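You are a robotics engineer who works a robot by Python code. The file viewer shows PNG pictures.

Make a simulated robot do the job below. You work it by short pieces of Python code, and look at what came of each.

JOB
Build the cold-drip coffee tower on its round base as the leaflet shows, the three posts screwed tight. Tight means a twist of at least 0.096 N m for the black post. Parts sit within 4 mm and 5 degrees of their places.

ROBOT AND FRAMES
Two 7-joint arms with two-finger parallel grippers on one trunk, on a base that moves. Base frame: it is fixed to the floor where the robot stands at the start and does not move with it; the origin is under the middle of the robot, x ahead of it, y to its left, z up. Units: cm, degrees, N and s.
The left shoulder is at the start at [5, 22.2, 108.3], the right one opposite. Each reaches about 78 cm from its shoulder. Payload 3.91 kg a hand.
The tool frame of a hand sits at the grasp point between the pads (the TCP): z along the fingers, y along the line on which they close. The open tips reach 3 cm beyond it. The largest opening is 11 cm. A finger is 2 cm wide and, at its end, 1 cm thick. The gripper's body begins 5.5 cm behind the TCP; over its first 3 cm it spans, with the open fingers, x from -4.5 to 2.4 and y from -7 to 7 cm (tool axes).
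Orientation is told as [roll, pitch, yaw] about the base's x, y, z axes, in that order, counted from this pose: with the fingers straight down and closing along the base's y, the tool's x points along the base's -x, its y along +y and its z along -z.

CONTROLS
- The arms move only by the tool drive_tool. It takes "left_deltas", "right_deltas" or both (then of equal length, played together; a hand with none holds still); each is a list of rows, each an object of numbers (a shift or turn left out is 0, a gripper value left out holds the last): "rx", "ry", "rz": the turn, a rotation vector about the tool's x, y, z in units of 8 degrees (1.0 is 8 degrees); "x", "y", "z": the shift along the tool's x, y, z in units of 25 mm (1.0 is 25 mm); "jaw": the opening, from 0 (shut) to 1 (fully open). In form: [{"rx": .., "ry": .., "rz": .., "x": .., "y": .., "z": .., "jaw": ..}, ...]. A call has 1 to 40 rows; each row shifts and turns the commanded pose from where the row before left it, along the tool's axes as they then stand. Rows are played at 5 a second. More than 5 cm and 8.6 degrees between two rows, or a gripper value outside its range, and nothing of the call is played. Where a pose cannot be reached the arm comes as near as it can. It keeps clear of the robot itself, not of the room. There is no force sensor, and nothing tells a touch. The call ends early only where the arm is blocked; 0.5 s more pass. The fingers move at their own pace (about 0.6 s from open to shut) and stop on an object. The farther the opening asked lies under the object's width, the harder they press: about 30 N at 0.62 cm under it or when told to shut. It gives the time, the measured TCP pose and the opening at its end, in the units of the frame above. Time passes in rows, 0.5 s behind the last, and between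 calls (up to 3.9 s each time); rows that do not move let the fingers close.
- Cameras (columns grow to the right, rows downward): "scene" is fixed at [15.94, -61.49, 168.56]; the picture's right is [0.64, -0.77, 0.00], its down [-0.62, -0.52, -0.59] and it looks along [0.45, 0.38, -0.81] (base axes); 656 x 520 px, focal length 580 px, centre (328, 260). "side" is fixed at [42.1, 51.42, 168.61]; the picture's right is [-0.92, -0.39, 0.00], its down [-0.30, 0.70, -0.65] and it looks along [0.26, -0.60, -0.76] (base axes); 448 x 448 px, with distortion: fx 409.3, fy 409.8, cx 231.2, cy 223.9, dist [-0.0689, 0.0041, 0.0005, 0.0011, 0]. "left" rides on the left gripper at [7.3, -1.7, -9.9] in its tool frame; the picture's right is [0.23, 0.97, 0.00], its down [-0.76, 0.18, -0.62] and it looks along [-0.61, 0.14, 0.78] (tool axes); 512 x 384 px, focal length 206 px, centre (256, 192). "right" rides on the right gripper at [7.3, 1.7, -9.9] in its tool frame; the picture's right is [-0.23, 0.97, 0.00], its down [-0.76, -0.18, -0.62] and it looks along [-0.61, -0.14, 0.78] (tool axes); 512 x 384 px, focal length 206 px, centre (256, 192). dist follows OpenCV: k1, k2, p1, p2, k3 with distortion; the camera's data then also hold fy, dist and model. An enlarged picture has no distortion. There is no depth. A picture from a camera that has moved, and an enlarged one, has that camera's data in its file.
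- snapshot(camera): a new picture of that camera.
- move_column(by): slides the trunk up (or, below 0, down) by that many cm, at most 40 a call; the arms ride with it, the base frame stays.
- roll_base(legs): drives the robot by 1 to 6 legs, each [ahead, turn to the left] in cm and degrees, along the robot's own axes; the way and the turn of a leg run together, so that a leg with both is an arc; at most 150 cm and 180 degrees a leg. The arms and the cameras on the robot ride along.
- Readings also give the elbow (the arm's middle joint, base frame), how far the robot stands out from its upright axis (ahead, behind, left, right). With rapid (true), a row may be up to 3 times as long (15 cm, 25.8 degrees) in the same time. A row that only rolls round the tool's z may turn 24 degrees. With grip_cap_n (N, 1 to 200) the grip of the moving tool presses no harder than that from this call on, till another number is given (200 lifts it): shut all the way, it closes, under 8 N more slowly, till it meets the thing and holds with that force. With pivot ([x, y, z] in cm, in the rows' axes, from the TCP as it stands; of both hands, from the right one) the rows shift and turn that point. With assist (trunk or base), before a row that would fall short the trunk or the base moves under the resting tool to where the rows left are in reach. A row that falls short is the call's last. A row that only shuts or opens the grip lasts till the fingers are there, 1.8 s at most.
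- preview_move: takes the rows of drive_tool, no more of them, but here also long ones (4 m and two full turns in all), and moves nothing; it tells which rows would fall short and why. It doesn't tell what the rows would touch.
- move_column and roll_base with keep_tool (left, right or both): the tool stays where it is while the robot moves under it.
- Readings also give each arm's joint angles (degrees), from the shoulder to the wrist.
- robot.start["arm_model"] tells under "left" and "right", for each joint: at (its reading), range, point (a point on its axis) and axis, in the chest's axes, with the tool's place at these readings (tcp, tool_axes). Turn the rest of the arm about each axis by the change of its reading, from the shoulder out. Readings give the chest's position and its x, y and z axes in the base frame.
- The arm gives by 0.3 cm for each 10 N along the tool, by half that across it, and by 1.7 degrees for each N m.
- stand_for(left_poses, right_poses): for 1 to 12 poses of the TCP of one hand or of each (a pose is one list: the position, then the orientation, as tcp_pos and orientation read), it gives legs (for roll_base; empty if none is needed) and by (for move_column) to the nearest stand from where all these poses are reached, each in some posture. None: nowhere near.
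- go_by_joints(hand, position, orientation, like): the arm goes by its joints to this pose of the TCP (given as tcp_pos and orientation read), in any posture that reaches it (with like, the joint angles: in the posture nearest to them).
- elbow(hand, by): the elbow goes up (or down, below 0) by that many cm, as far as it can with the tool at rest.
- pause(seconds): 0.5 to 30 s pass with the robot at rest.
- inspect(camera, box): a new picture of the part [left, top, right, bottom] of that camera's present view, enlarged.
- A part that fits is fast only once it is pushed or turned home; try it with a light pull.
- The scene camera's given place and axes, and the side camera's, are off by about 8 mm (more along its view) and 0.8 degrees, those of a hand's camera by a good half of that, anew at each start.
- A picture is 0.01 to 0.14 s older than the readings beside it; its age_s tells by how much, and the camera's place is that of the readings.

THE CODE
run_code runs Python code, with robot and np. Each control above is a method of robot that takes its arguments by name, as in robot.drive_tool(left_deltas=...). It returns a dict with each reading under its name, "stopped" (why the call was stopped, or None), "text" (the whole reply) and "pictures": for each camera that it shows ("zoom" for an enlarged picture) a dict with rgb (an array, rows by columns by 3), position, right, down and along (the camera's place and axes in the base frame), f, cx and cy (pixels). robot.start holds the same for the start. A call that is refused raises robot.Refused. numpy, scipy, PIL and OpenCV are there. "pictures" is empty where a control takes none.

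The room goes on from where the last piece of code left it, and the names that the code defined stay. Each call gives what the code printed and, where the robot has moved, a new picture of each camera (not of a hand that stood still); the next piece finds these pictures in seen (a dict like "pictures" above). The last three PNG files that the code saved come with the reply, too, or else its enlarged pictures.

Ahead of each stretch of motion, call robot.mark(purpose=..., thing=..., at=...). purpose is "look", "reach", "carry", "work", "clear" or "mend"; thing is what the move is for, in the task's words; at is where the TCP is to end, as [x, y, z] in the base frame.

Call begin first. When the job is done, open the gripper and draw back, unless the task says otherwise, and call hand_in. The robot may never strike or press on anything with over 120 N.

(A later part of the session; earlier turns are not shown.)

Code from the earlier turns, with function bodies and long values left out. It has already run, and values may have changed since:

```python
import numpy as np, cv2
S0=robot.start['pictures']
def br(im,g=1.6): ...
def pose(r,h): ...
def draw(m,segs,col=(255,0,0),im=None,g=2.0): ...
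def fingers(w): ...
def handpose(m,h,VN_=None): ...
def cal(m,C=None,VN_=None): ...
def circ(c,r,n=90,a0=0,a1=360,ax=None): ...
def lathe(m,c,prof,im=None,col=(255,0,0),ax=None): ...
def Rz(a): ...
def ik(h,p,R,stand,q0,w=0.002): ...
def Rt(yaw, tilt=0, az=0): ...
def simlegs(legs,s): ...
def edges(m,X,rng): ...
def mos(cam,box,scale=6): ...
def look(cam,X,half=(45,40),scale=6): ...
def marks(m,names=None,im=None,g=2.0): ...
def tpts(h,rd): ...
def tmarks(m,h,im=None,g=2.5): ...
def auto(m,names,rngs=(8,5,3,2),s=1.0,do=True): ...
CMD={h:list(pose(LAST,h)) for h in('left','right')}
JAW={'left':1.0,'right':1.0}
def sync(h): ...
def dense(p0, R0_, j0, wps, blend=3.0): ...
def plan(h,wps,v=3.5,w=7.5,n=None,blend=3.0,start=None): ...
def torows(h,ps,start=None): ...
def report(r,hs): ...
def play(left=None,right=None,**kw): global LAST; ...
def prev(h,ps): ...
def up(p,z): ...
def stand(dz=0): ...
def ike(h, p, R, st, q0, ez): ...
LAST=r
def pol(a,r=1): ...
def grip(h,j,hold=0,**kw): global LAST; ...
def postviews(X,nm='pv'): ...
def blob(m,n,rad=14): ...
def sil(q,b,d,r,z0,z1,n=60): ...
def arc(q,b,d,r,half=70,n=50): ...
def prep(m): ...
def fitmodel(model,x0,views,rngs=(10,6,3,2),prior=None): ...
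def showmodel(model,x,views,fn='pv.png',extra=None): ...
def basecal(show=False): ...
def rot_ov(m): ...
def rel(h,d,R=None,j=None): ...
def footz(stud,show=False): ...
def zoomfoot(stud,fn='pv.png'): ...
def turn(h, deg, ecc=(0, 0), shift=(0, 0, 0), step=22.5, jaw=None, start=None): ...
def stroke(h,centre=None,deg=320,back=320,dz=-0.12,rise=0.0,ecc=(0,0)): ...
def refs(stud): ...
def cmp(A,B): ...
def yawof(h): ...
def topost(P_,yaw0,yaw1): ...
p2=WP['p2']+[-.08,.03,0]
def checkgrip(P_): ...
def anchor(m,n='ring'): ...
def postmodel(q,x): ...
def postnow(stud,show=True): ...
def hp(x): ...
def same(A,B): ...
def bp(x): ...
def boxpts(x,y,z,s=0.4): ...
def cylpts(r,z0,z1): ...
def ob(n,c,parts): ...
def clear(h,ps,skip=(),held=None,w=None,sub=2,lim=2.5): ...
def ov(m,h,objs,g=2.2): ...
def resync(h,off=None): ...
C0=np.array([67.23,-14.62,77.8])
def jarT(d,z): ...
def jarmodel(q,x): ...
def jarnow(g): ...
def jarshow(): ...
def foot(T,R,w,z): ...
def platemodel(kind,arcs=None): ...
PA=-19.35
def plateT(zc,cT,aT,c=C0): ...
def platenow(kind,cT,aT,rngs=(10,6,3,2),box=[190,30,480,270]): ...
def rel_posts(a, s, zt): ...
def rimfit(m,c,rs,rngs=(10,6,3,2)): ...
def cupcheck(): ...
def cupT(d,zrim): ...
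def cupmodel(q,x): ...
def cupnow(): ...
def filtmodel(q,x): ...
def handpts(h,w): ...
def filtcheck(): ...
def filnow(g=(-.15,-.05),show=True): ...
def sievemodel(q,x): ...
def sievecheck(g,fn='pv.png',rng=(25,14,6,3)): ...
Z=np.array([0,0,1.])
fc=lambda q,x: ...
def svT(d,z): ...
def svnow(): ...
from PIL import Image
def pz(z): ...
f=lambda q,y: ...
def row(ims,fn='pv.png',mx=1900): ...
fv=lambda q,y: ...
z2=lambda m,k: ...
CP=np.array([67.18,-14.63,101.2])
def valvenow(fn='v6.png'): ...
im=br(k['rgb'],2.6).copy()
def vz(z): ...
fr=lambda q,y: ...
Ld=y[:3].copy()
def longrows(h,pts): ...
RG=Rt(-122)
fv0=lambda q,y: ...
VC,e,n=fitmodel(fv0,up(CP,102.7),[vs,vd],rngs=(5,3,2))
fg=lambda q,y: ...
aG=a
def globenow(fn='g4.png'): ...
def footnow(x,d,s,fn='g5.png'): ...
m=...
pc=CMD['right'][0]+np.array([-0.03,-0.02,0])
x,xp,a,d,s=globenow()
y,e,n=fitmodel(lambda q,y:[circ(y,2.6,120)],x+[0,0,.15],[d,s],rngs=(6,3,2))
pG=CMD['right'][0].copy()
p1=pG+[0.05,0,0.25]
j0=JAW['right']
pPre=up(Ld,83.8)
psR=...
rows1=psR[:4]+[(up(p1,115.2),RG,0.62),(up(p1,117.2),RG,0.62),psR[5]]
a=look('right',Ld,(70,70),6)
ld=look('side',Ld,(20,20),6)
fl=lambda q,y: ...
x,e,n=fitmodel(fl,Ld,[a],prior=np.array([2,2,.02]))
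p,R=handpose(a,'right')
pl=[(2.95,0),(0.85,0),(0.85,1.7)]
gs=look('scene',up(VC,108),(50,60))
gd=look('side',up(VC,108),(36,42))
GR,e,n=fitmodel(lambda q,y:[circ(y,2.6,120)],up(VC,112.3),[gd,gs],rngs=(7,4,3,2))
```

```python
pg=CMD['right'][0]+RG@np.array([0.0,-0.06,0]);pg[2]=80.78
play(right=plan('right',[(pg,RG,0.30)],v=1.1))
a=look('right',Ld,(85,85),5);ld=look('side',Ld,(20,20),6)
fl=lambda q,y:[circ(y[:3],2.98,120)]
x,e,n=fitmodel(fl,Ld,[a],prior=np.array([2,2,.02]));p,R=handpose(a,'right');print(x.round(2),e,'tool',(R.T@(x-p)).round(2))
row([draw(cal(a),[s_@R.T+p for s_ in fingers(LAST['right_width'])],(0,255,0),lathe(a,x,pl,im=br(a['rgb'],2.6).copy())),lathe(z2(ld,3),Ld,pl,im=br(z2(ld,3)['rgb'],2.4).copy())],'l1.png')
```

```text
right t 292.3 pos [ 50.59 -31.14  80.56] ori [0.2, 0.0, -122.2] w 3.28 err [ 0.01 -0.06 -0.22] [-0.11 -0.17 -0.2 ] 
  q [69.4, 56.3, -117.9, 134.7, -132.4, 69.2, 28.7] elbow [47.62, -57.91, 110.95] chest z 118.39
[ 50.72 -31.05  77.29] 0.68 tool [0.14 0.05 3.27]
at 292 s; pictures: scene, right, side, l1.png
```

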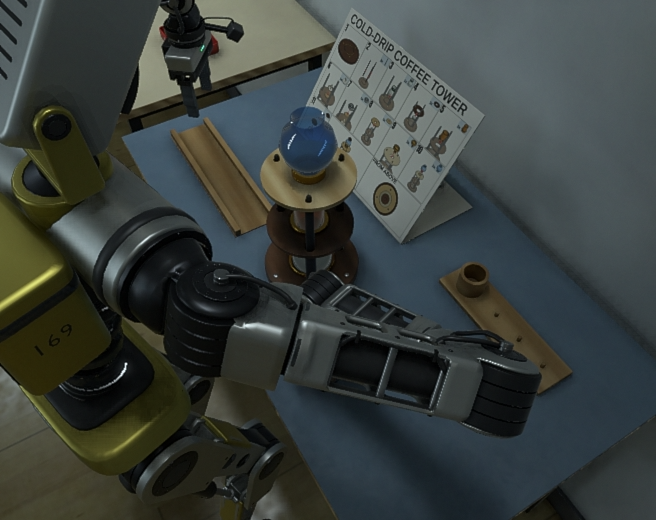

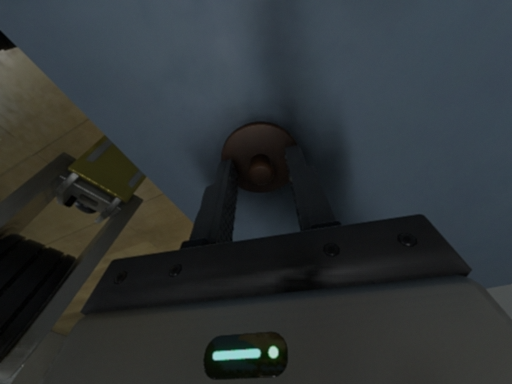

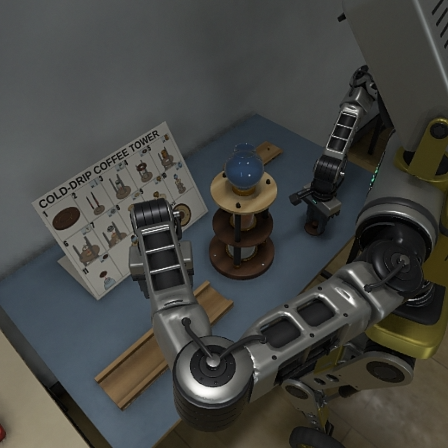

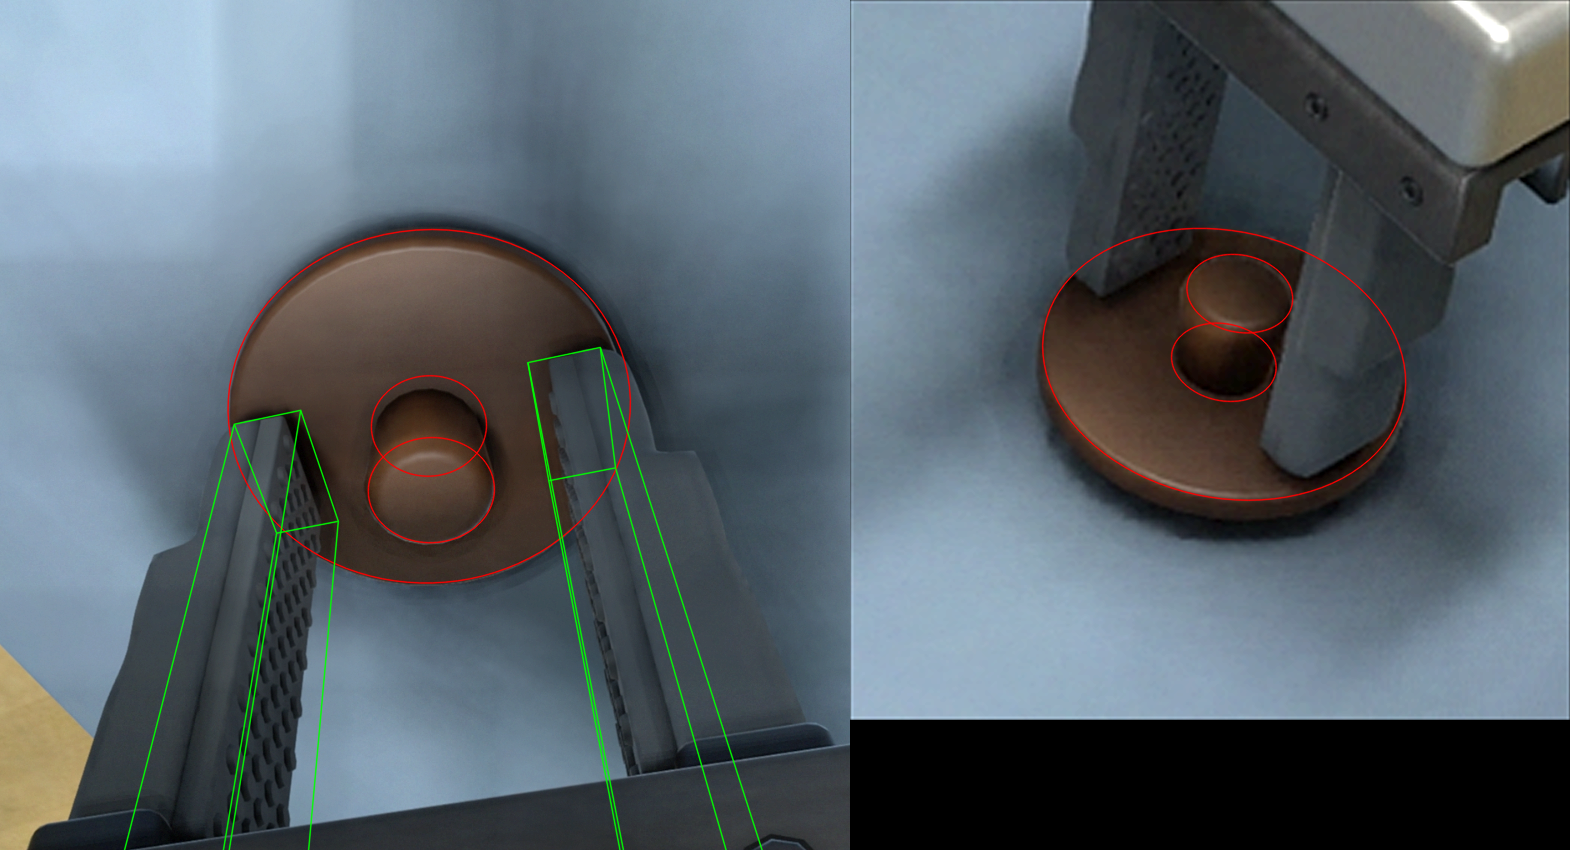

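```python
r_=robot.snapshot(camera='right');print(r_['right_width'],r_['right_tcp_pos'])
p,R=pose(LAST,'right')
m=z2(ld,4)
im=draw(cal(m),[s_@R.T+p for s_ in fingers(LAST['right_width'])],(0,255,0),br(m['rgb'],2.8).copy())
row([im,br(m['rgb'],2.8)],'l1.png')
p2,R2_=handpose(aG,'right')
row([draw(cal(aG),[s_@R2_.T+p2 for s_ in fingers(aG['rd']['right_width'])],(0,255,0),br(aG['rgb'],2.6).copy())],'l2.png')
```

```text
Traceback (most recent call last):
  File "code135", line 2, in <module>
    r_=robot.snapshot(camera='right');print(r_['right_width'],r_['right_tcp_pos'])
                                            ~~^^^^^^^^^^^^^^^
KeyError: 'right_width'
at 292 s; pictures: none, as the robot has not moved
```

```python
p,R=pose(LAST,'right')
m=z2(ld,4)
im=draw(cal(m),[s_@R.T+p for s_ in fingers(LAST['right_width'])],(0,255,0),br(m['rgb'],2.8).copy())
row([im,br(m['rgb'],2.8)],'l1.png')
p2,R2_=handpose(aG,'right')
row([draw(cal(aG),[s_@R2_.T+p2 for s_ in fingers(aG['rd']['right_width'])],(0,255,0),br(aG['rgb'],2.6).copy())],'l2.png')
```

```text
at 292 s; pictures: l1.png, l2.png
```

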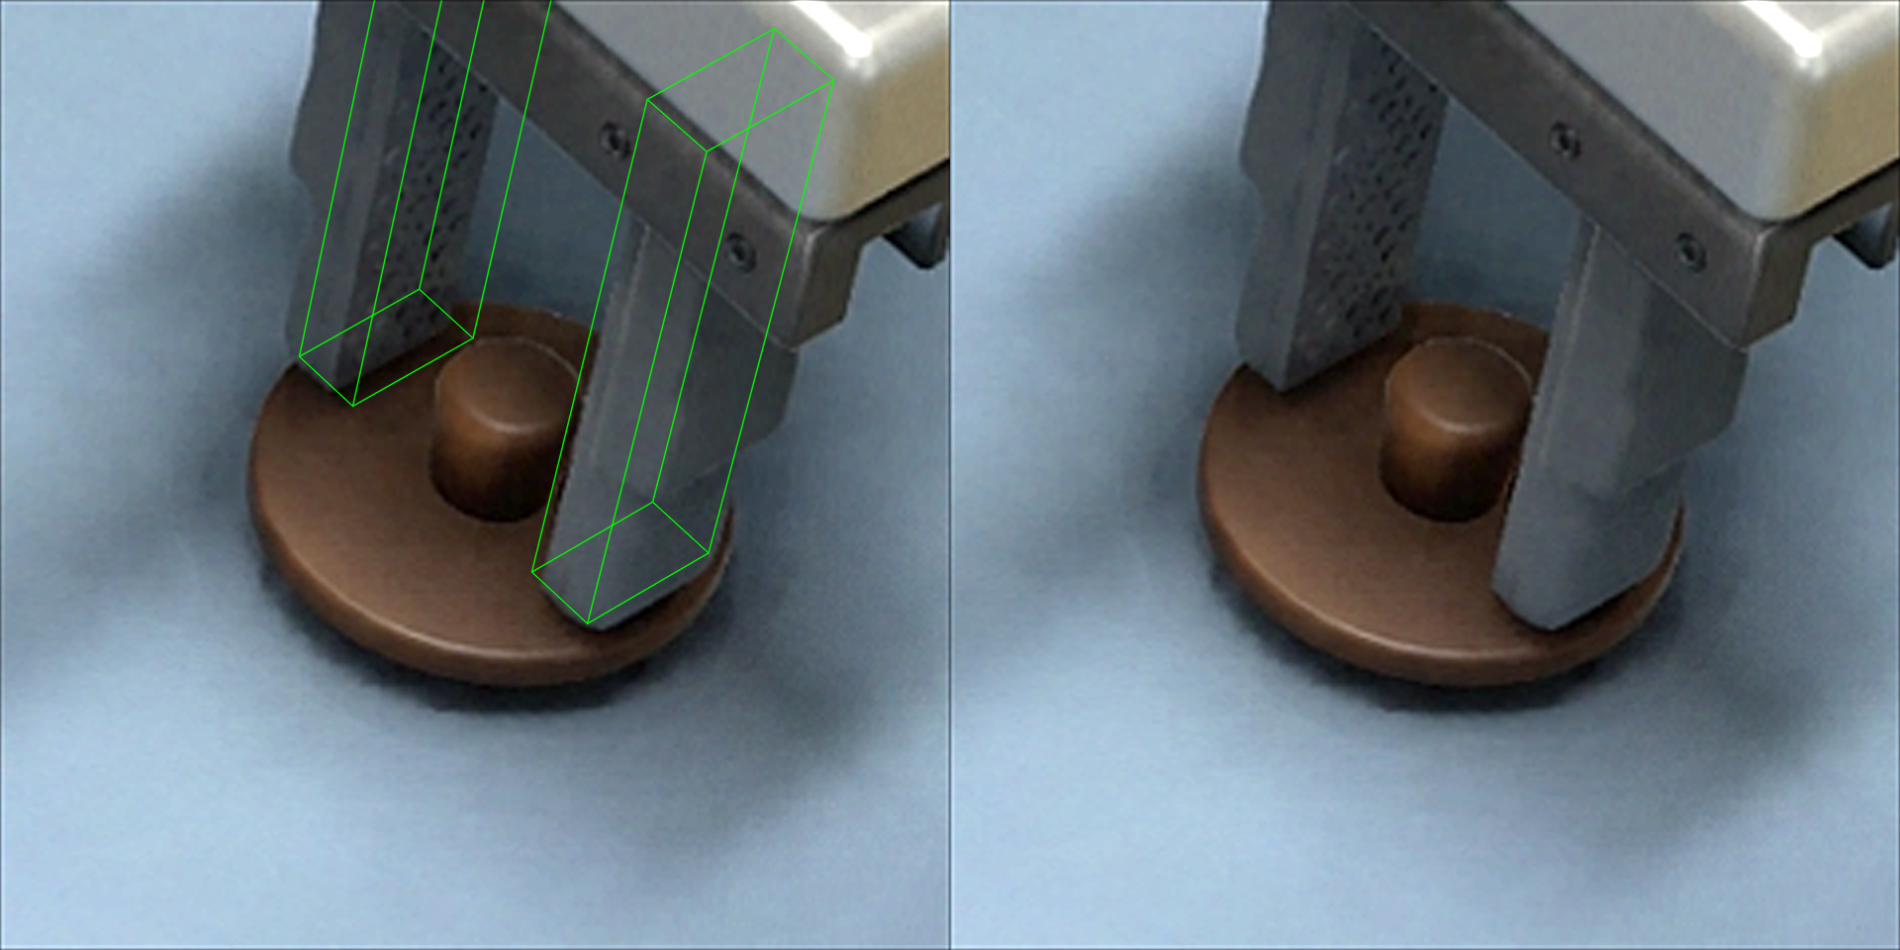

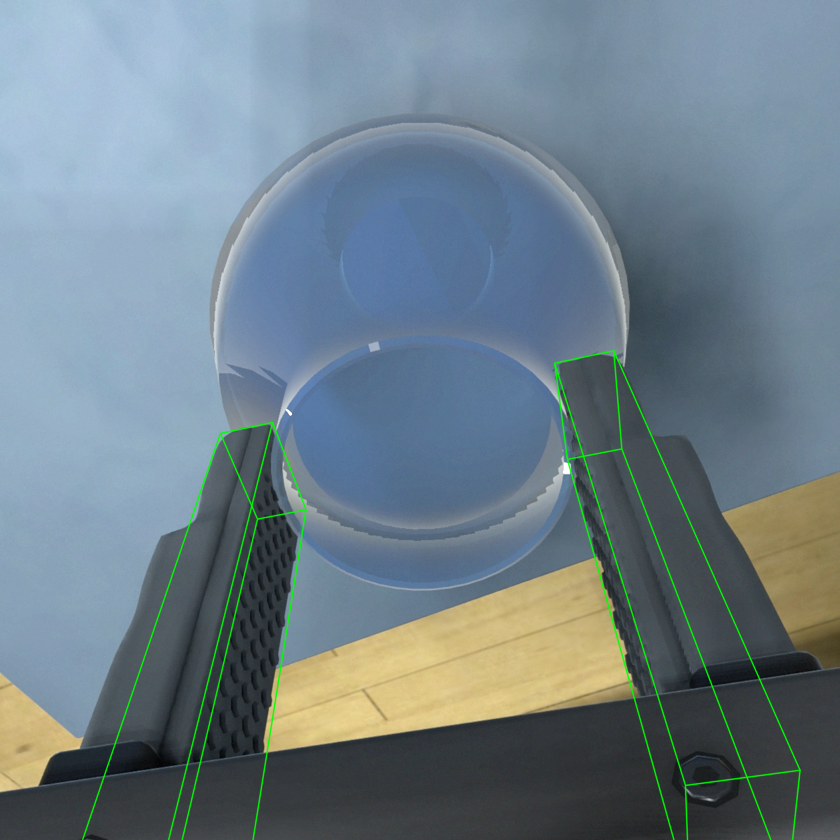

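```python
r=grip('right',0.0,hold=1,grip_cap_n=15)
a=look('right',Ld,(85,85),5);ld=look('side',Ld,(20,20),6)
x,e,n=fitmodel(fl,x,[a],prior=np.array([2,2,.02]));p,R=handpose(a,'right');print(x.round(2),e,'tool',(R.T@(x-p)).round(2))
y,e,n=fitmodel(lambda q,y:[circ(y,2.95,120)],Ld,[ld],prior=np.array([2,2,.002]),rngs=(4,3,2));print(y.round(2),e,(R.T@(y-p)).round(2))
row([draw(cal(a),[s_@R.T+p for s_ in fingers(LAST['right_width'])],(0,255,0),lathe(a,x,pl,im=br(a['rgb'],2.6).copy())),lathe(z2(ld,3),Ld,pl,im=br(z2(ld,3)['rgb'],2.4).copy())],'l1.png')
lT=np.array([0.05,0.0,3.42])
heldl=np.vstack([circ(lT+[0,0,h],r_,30) for r_,h in((3.0,0),(3.0,0.6),(2.3,1.2))])
pHl=up(GR,112.3+1.2+0.9)-RG@lT
wps=[(up(CMD['right'][0],85.5),RG,0.0,2.5),(np.array([58.5,-37.5,98.]),RG,0.0,8),(np.array([64.0,-30,120.5]),RG,0.0,6),(up(pHl,120.3),RG,0.0,2.0),(pHl,RG,0.0)]
psR=plan('right',wps,v=3.5)
print(len(psR),pHl);clear('right',psR[1:-2],skip=('lid',),held=heldl,w=1.7,lim=5);prev('right',psR)
```

```text
right t 293.5 pos [ 50.58 -31.14  80.55] ori [0.2, 0.0, -122.3] w 1.7 err [-0.   -0.06 -0.23] [-0.11 -0.17 -0.3 ] 
  q [69.4, 56.3, -117.9, 134.7, -132.4, 69.2, 28.7] elbow [47.62, -57.91, 110.95] chest z 118.39
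[ 50.58 -31.2   77.03] 0.35 tool [-0.05  0.02  3.52]
[ 50.66 -31.1   77.12] 0.27 [0.07 0.04 3.43]
20 [ 67.15082128 -14.67657877 117.82      ]
clearances [(('table', 'held'), (2.43, 0)), (('globe', 'held'), (3.4, 16)), (('table', 'finger'), (4.05, 0)), (('light', 'cam'), (4.68, 2))]
every row is in reach
at 294 s; pictures: scene, right, side, l1.png
```

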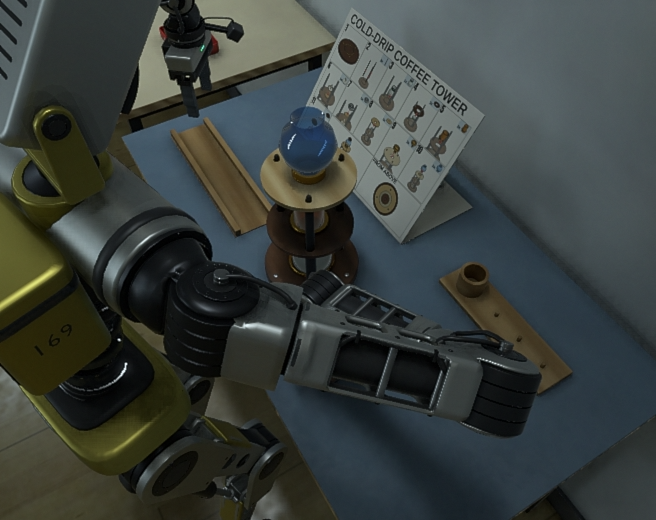

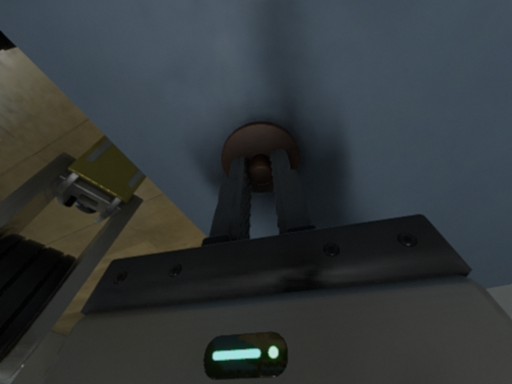

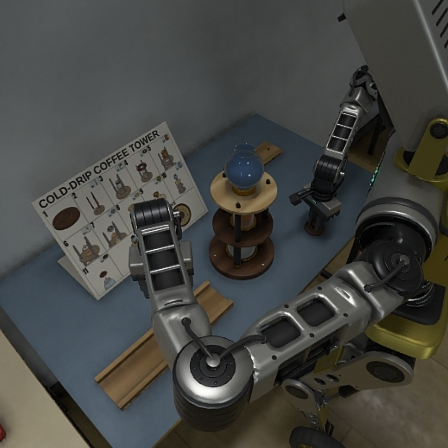

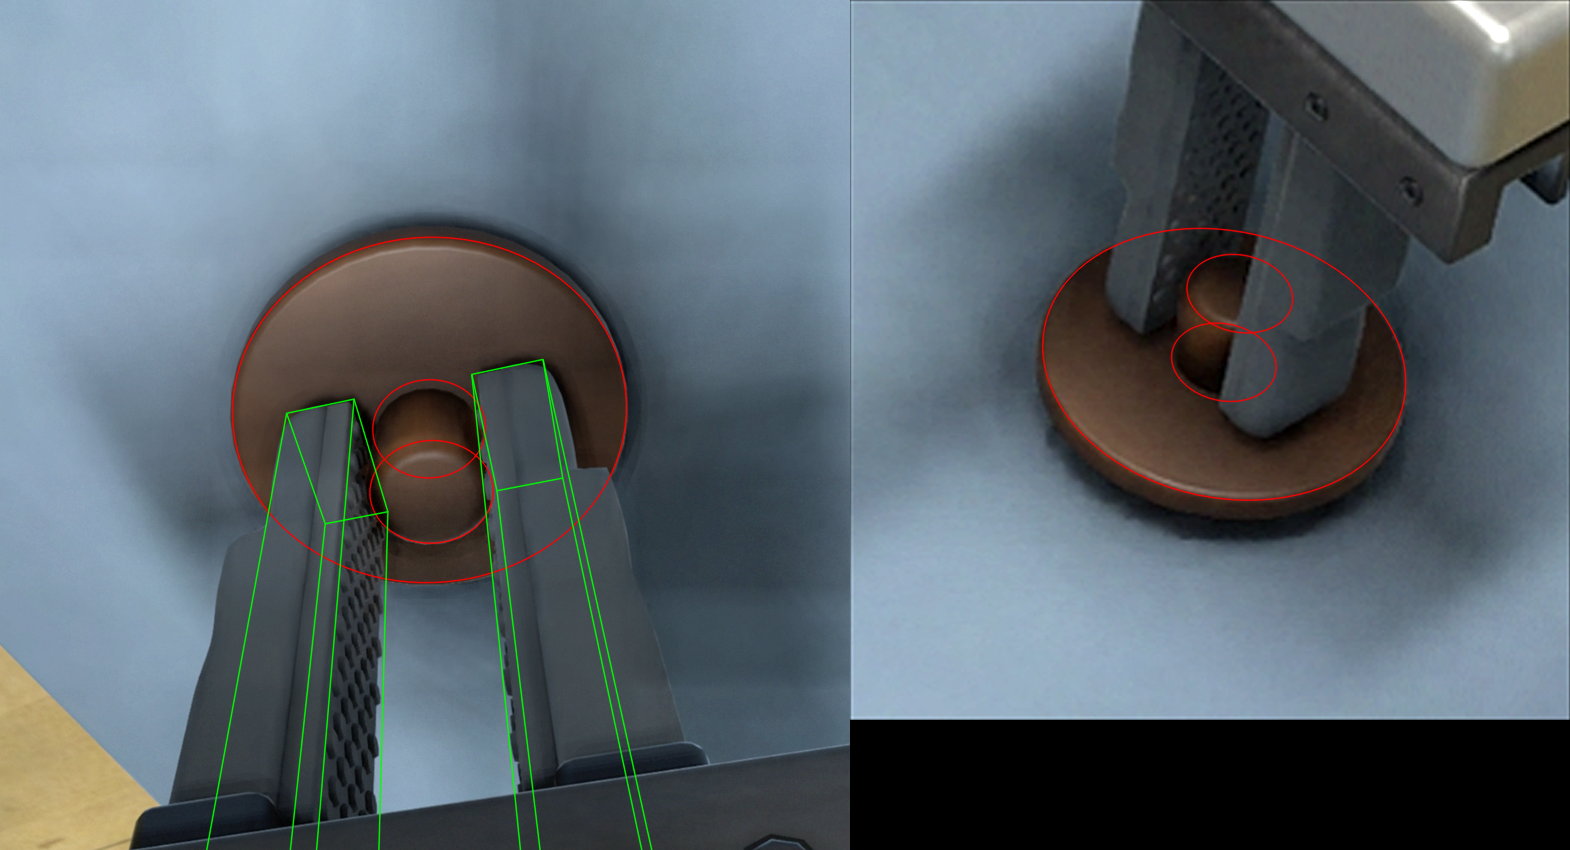

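```python
robot.mark(purpose='carry',thing='wooden lid',at=[float(v) for v in pHl])
play(right=psR)
def lidnow(L0=None,fn='l3.png'):
    p,R=pose(LAST,'right');Ln=p+R@lT+[0,0,0.12]
    a=mos('right',[150,20,370,230],4);d=look('side',Ln-[0,0,2],(26,26),6);s=look('scene',Ln-[0,0,2],(36,36),6)
    f=lambda q,y:[arc(q,y[:3],Z*1.0,2.96,110,80)*[-1,-1,1]+2*np.array([y[0],y[1],0]),arc(q,y[:3]-[0,0,0.55],Z*1.0,2.96,75,80)]
    y,e,n=fitmodel(f,Ln if L0 is None else L0,[d,s],rngs=(10,6,3,2));print('lid',y.round(2),e,'rel',(y-GR).round(2))
    x,e,n=fitmodel(lambda q,y:[circ(y,2.98,120)],Ln,[a],prior=np.array([2,2,.05]),rngs=(6,3,2))
    fo=lambda q,y:[circ([y[0],y[1],101.2],7.9,160)]+[circ([y[0],y[1],101.2]+pol(PA-0.15+120*k,6.2),0.555,40) for k in range(2)]
    xp,e2,n=fitmodel(fo,CP[:2],[a]);print('hand: lid',x.round(2),e,'tool',(R.T@(x-p)).round(2),'plate',xp.round(2),e2,'rel',(x[:2]-xp).round(2))
    out=[draw(cal(a),fo(None,xp),(0,255,0),lathe(a,x,[(2.98,0)],im=br(a['rgb'],2.2).copy()))]
    for m,k in((d,2.6),(s,1.9)):
        c_=z2(m,k);q=cal(c_);out.append(draw(q,[circ(GR,2.6)],(0,255,0),draw(q,f(q,y),im=br(c_['rgb'],2.2).copy())))
    row(out,fn);return y,a,d,s
y,a,d,s=lidnow()
```

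```text
right t 297.9 pos [ 67.31 -14.85 117.72] ori [0.1, 0.0, -122.3] w 1.7 err [ 0.16 -0.17 -0.1 ] [-0.05 -0.08 -0.3 ] 
  q [116.8, 18.1, -88.0, 92.5, -63.9, 98.9, 16.0] elbow [57.67, -41.51, 131.32] chest z 118.3
lid [ 67.4  -14.87 114.26] 0.52 rel [ 0.22 -0.23  1.85]
hand: lid [ 67.28 -14.91 114.17] 0.44 tool [-0.06  0.    3.55] plate [ 67.04 -14.7 ] 0.25 rel [ 0.25 -0.21]
at 298 s; pictures: scene, right, side, l3.png
```

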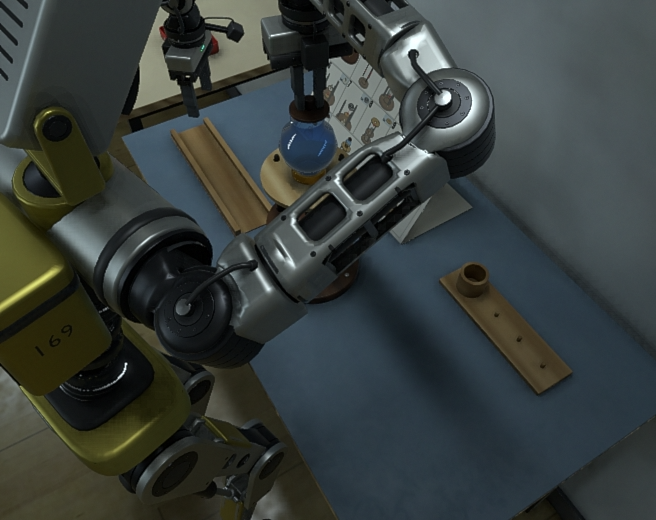

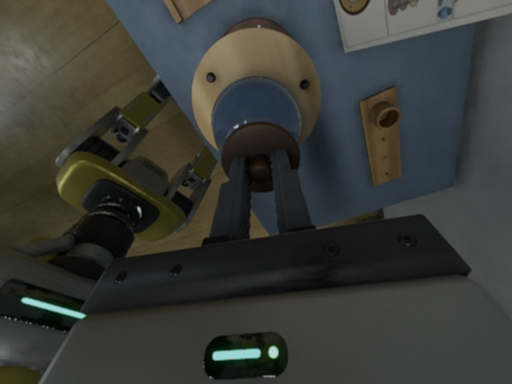

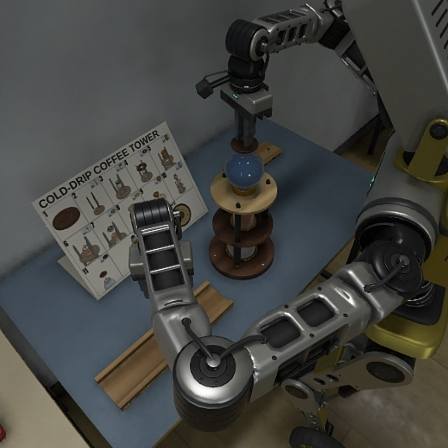

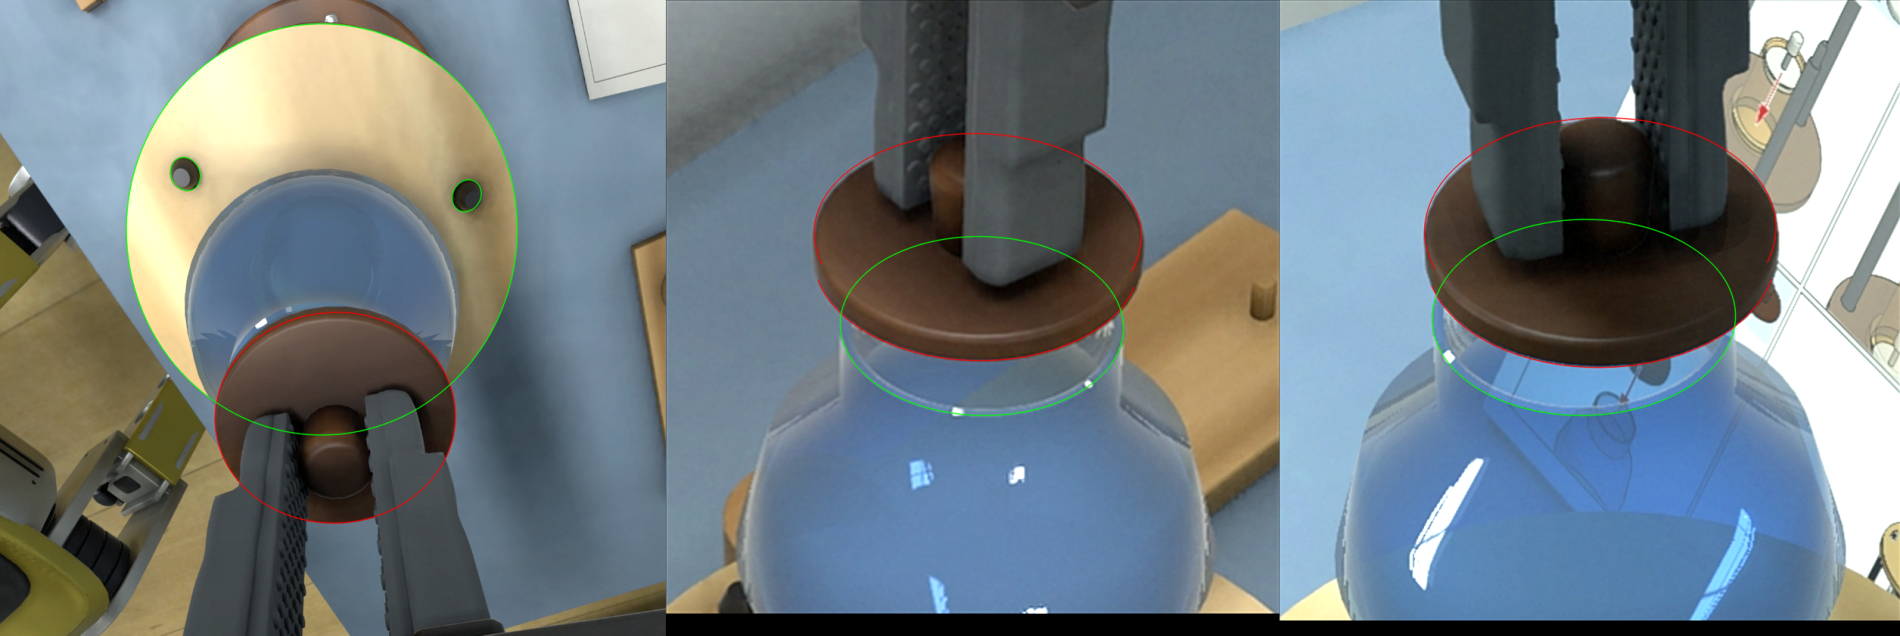

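```python
pc=CMD['right'][0]+np.array([-0.19,0.20,0])
robot.mark(purpose='carry',thing='wooden lid',at=[float(v) for v in pc-[0,0,1.3]])
play(right=[(pc-[0,0,z],RG,0.0) for z in (0.15,0.35,0.45)])
y,a,d,s=lidnow(GR+[0,0,1.4])
```

```text
right t 298.7 pos [ 67.21 -14.53 117.28] ori [0.2, 0.0, -122.2] w 1.7 err [ 0.25 -0.05 -0.09] [-0.11 -0.17 -0.2 ] 
  q [116.6, 17.8, -88.1, 93.0, -64.0, 98.5, 16.6] elbow [57.82, -41.69, 131.19] chest z 118.3
lid [ 67.21 -14.58 113.91] 0.53 rel [0.03 0.05 1.5 ]
hand: lid [ 67.19 -14.6  113.73] 0.38 tool [-0.07  0.    3.55] plate [ 67.15 -14.67] 0.73 rel [0.03 0.07]
at 299 s; pictures: scene, right, side, l3.png
```

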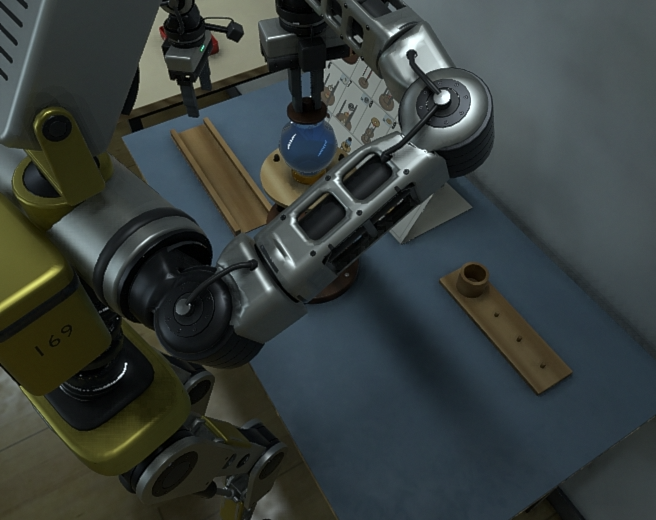

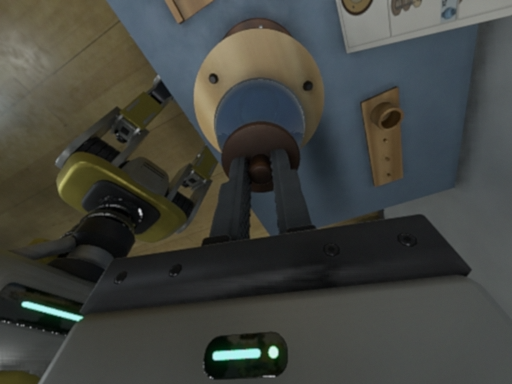

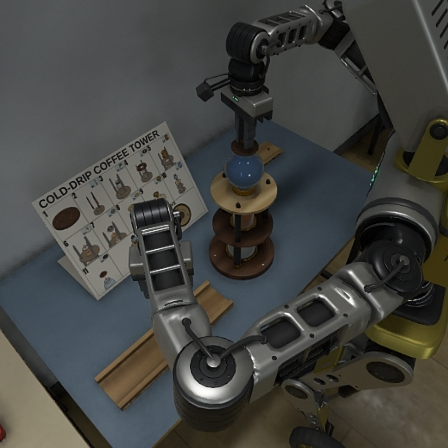

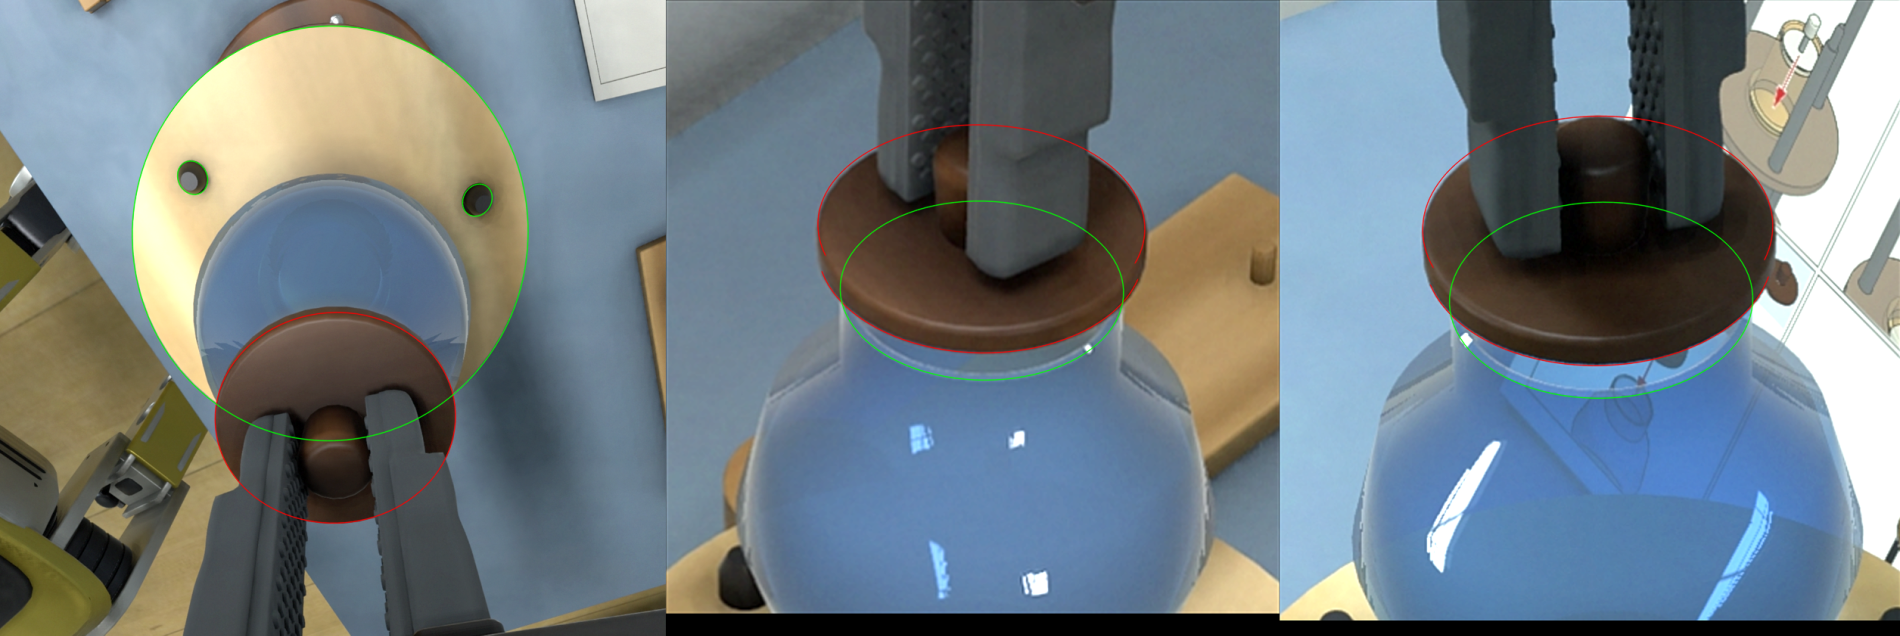

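```python
pc=CMD['right'][0]+np.array([-0.02,-0.04,0])
play(right=[(pc-[0,0,z],RG,0.0) for z in (0.15,0.38,0.6,0.8,0.93)])
y,a,d,s=lidnow(GR+[0,0,0.6])
```

```text
right t 299.9 pos [ 67.12 -14.51 116.44] ori [0.2, 0.0, -122.3] w 1.7 err [0.18 0.01 0.  ] [-0.11 -0.17 -0.3 ] 
  q [115.7, 18.2, -88.5, 94.3, -64.8, 97.4, 17.2] elbow [57.78, -41.47, 130.87] chest z 118.3
lid [ 67.08 -14.6  112.95] 0.63 rel [-0.1   0.03  0.54]
hand: lid [ 67.09 -14.58 112.88] 0.37 tool [-0.07  0.    3.56] plate [ 67.18 -14.65] 0.19 rel [-0.08  0.07]
at 300 s; pictures: scene, right, side, l3.png
```

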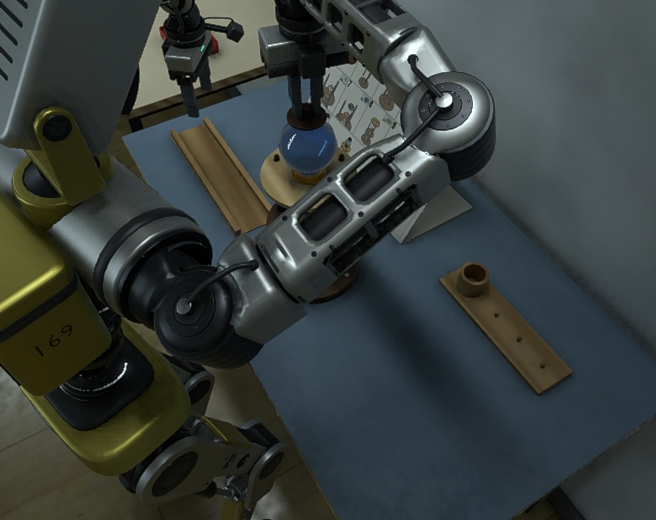

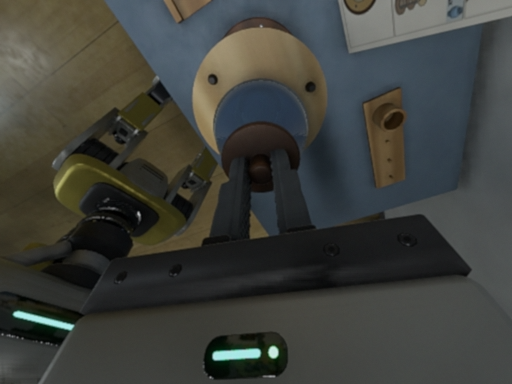

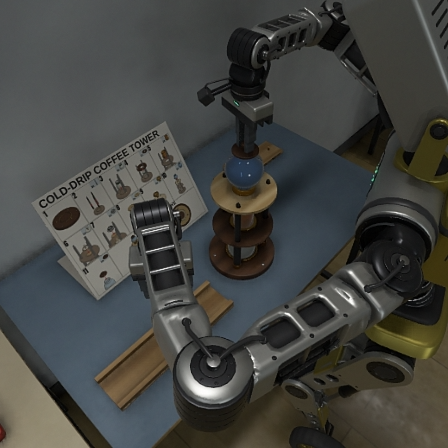

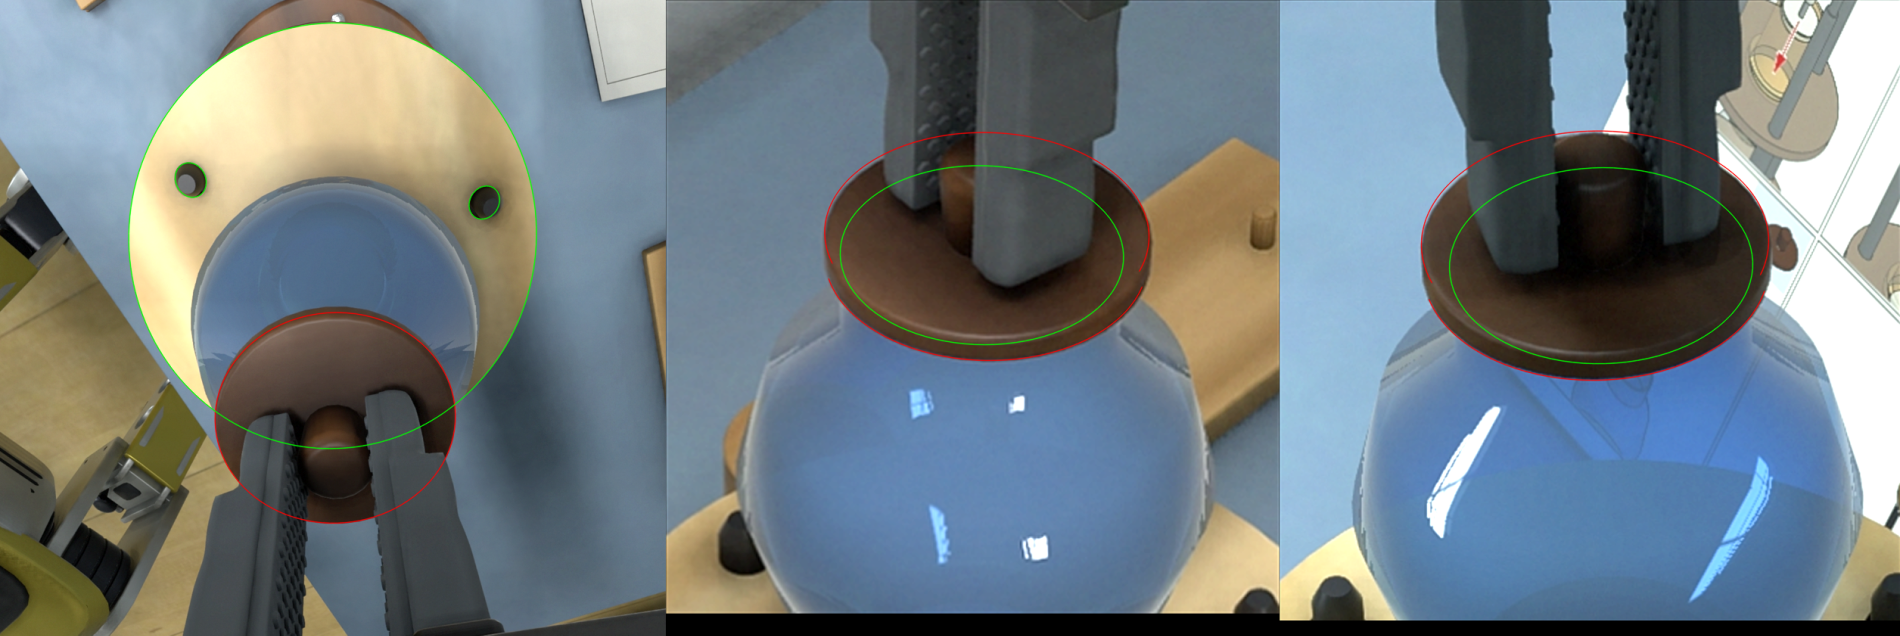

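```python
ob('lid',GR,[(3.0,112.3,113.0),(0.9,113.0,114.7)])
p1=CMD['right'][0]+np.array([0,0,0.05])
rows1=[(p1,RG,0.22),(p1,RG,0.36),(up(p1,117.3),RG,0.40),(up(p1,119.0),RG,0.45)]
j0=JAW['right'];JAW['right']=0.45
END=np.array([62.0,-47.0,104.0])
rows2=plan('right',[(up(p1,121.5),RG,0.55,1.5),(np.array([65.5,-29,120.]),RG,0.9,6),(END,RG,1.0)],v=3.5,start=(up(p1,119.0),RG))
JAW['right']=j0
psR=rows1+rows2
clear('right',psR[3:],lim=4)
t=robot.preview_move(right_deltas=torows('right',psR))['text'];print(t,len(psR))
for p,R,j in psR: print(p.round(1),round(j,2),end=' | ')
assert 'every row' in t
robot.mark(purpose='clear',thing='wooden lid',at=[float(v) for v in END])
play(right=psR)
ts=mos('scene',[240,80,380,310],5);td=mos('side',[195,125,295,290],6)
row([br(ts['rgb'],2.0),br(td['rgb'],2.0)],'t1.png')
```

```text
clearances [(('lid', 'finger'), (1.34, 0)), (('globe', 'finger'), (2.42, 0))]
every row is in reach 18
[ 66.9 -14.5 116.5] 0.22 | [ 66.9 -14.5 116.5] 0.36 | [ 66.9 -14.5 117.3] 0.4 | [ 66.9 -14.5 119. ] 0.45 | [ 66.9 -14.5 120.5] 0.51 | [ 66.7 -17.  121.2] 0.61 | [ 66.4 -20.2 120.9] 0.69 | [ 66.1 -23.4 120.6] 0.77 | [ 65.7 -26.6 119.9] 0.85 | [ 65.3 -29.6 118.7] 0.9 | [ 64.8 -32.3 117. ] 0.92 | [ 64.4 -34.8 114.9] 0.93 | [ 63.9 -37.2 112.7] 0.95 | [ 63.4 -39.6 110.6] 0.96 | [ 63.  -42.  108.4] 0.97 | [ 62.5 -44.4 106.3] 0.99 | [ 62.2 -46.1 104.8] 1.0 | [ 62. -47. 104.] 1.0 | right t 304.5 pos [ 61.98 -47.15 103.97] ori [-0.1, 0.0, -122.2] w 10.99 err [-0.02 -0.15 -0.03] [ 0.05  0.08 -0.2 ] 
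  q [103.5, 80.6, -95.3, 119.1, -84.1, 95.9, -22.4] elbow [37.46, -62.0, 119.61] chest z 118.31
at 305 s; pictures: scene, right, side, t1.png
```

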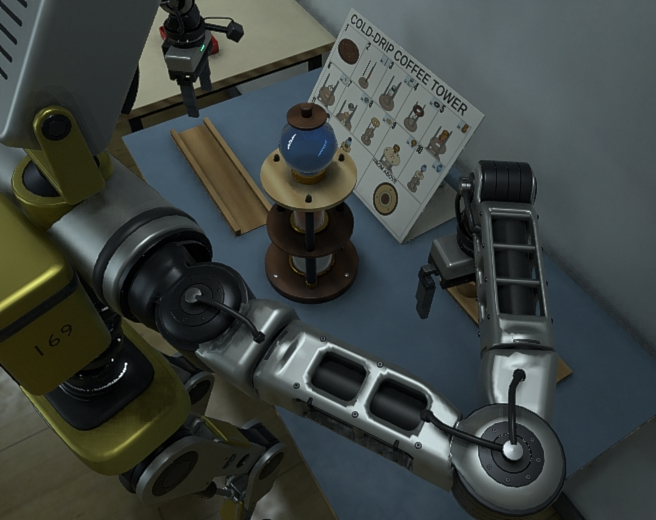

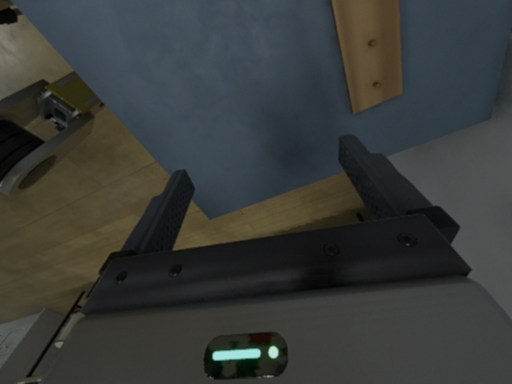

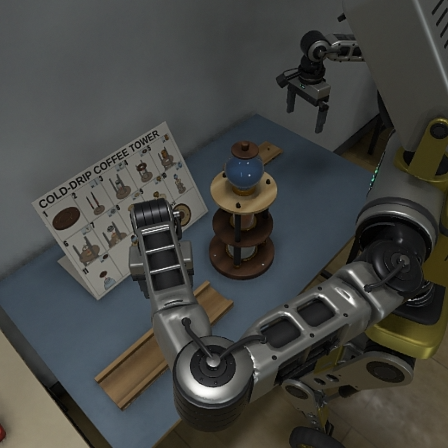

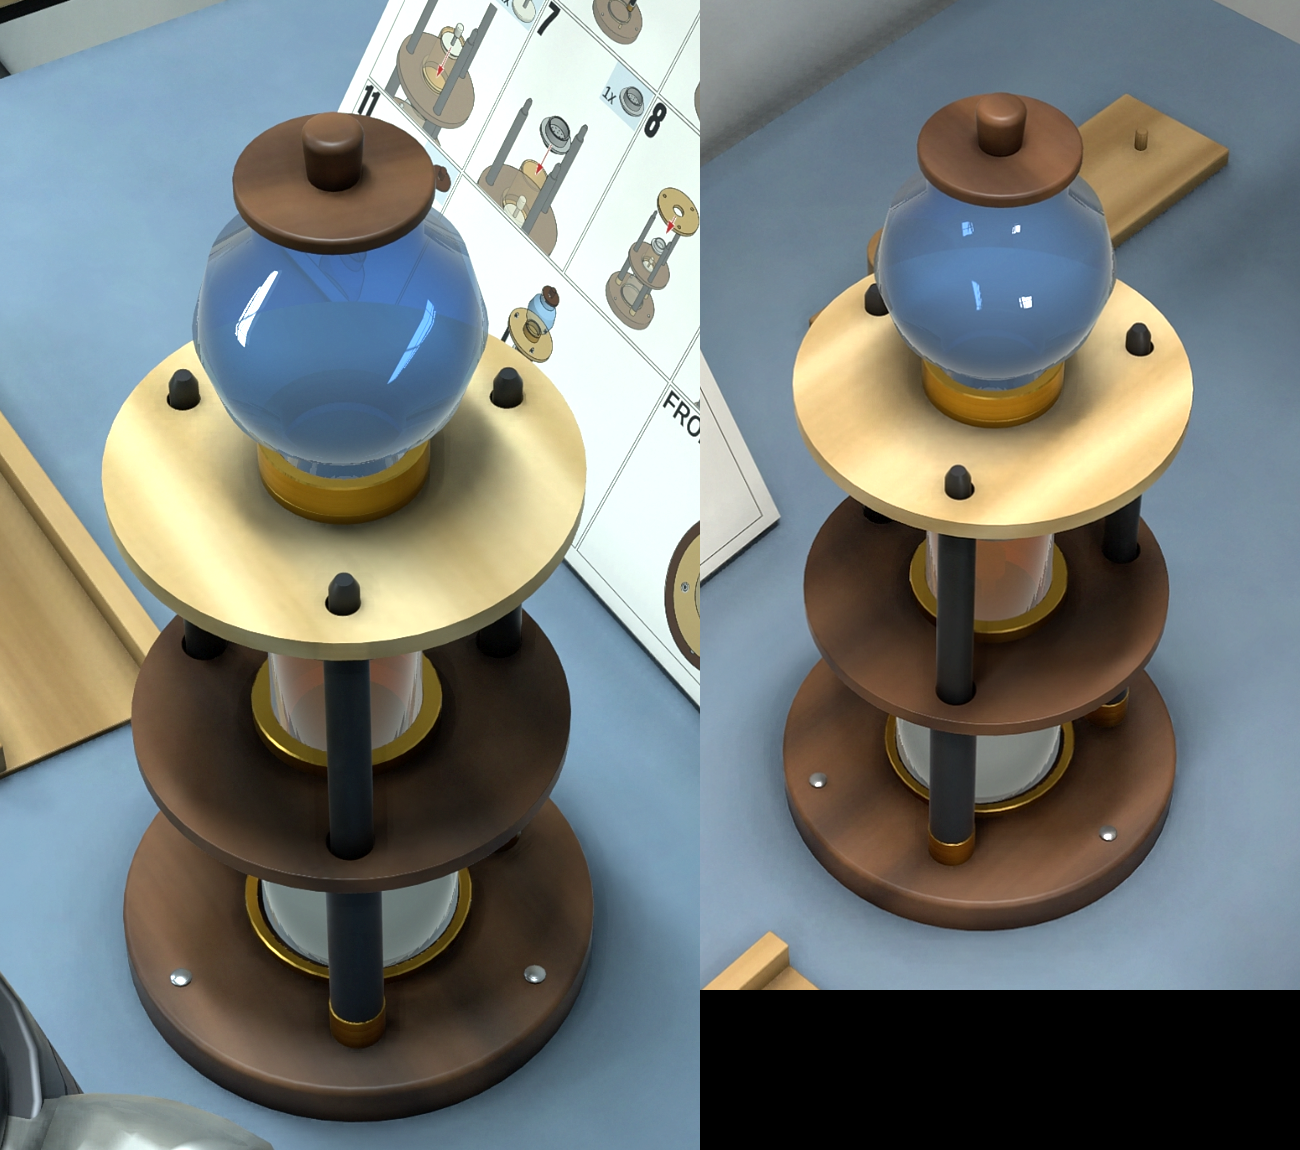

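```python
ts=mos('scene',[240,80,380,310],5);td=mos('side',[195,125,295,290],6)
def far(q,c,r,h=110): return arc(q,c,Z*1.0,r,h,80)*[-1,-1,1]+2*np.array([c[0],c[1],0])
def tilted(X,c,s): 
    X=X.copy();X[:,2]+=(X[:,:2]-c[:2])@s;return X
f=lambda q,y:[tilted(far(q,y[:3],2.96),y[:3],y[3:]),tilted(arc(q,y[:3]-[0,0,0.55],Z*1.0,2.96,75,80),y[:3],y[3:])]
y,e,n=fitmodel(f,[*GR[:2],112.95,0,0],[ts,td],rngs=(6,3,2));print('lid',y[:3].round(2),'off axis',(y[:2]-C0[:2]).round(2),'tilt',np.degrees(y[3:]).round(1),e)
xp,e,n=fitmodel(platemodel('light'),[*CP,PA,0,0],[ts,td],rngs=(5,3,2));print('light',xp.round(2),e)
for nm,c,rs,half in(('valve',VC,[2.8],80),('dark',up(C0,89.2),[7.9],100),('cup collar',np.array([67.02,-14.55,89.8]),[3.4],90)):
    y,e,n=fitmodel(lambda q,y:[arc(q,y,Z*1.0,r_,half,80) for r_ in rs],c,[ts,td],rngs=(5,3,2));print(nm,y.round(2),'off axis',(y[:2]-C0[:2]).round(2),e)
n0=robot.snapshot(camera='scene')['pictures']['scene']['rgb'];n1=robot.snapshot(camera='side')['pictures']['side']['rgb']
A=np.hstack([br(S0['scene']['rgb'],1.6),br(n0,1.6)]);B=np.hstack([br(S0['side']['rgb'],1.6),br(n1,1.6)])
Image.fromarray(np.vstack([A,np.pad(B,((0,0),(0,A.shape[1]-B.shape[1]),(0,0)))])).save('cmp.png')
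print(LAST['left_width'],LAST['right_width'])
```

```text
lid [ 67.11 -14.58 112.91] off axis [-0.12  0.04] tilt [-0.9 -0. ] 0.41
light [ 6.714e+01 -1.464e+01  1.012e+02 -1.949e+01 -0.000e+00 -1.000e-02] 0.16
valve [ 67.15 -14.62 102.74] off axis [-0.08 -0.  ] 0.18
dark [ 67.14 -14.62  89.16] off axis [-0.09  0.  ] 0.24
cup collar [ 67.   -14.54  89.82] off axis [-0.23  0.08] 0.13
7.23 10.99
at 305 s; pictures: cmp.png
```

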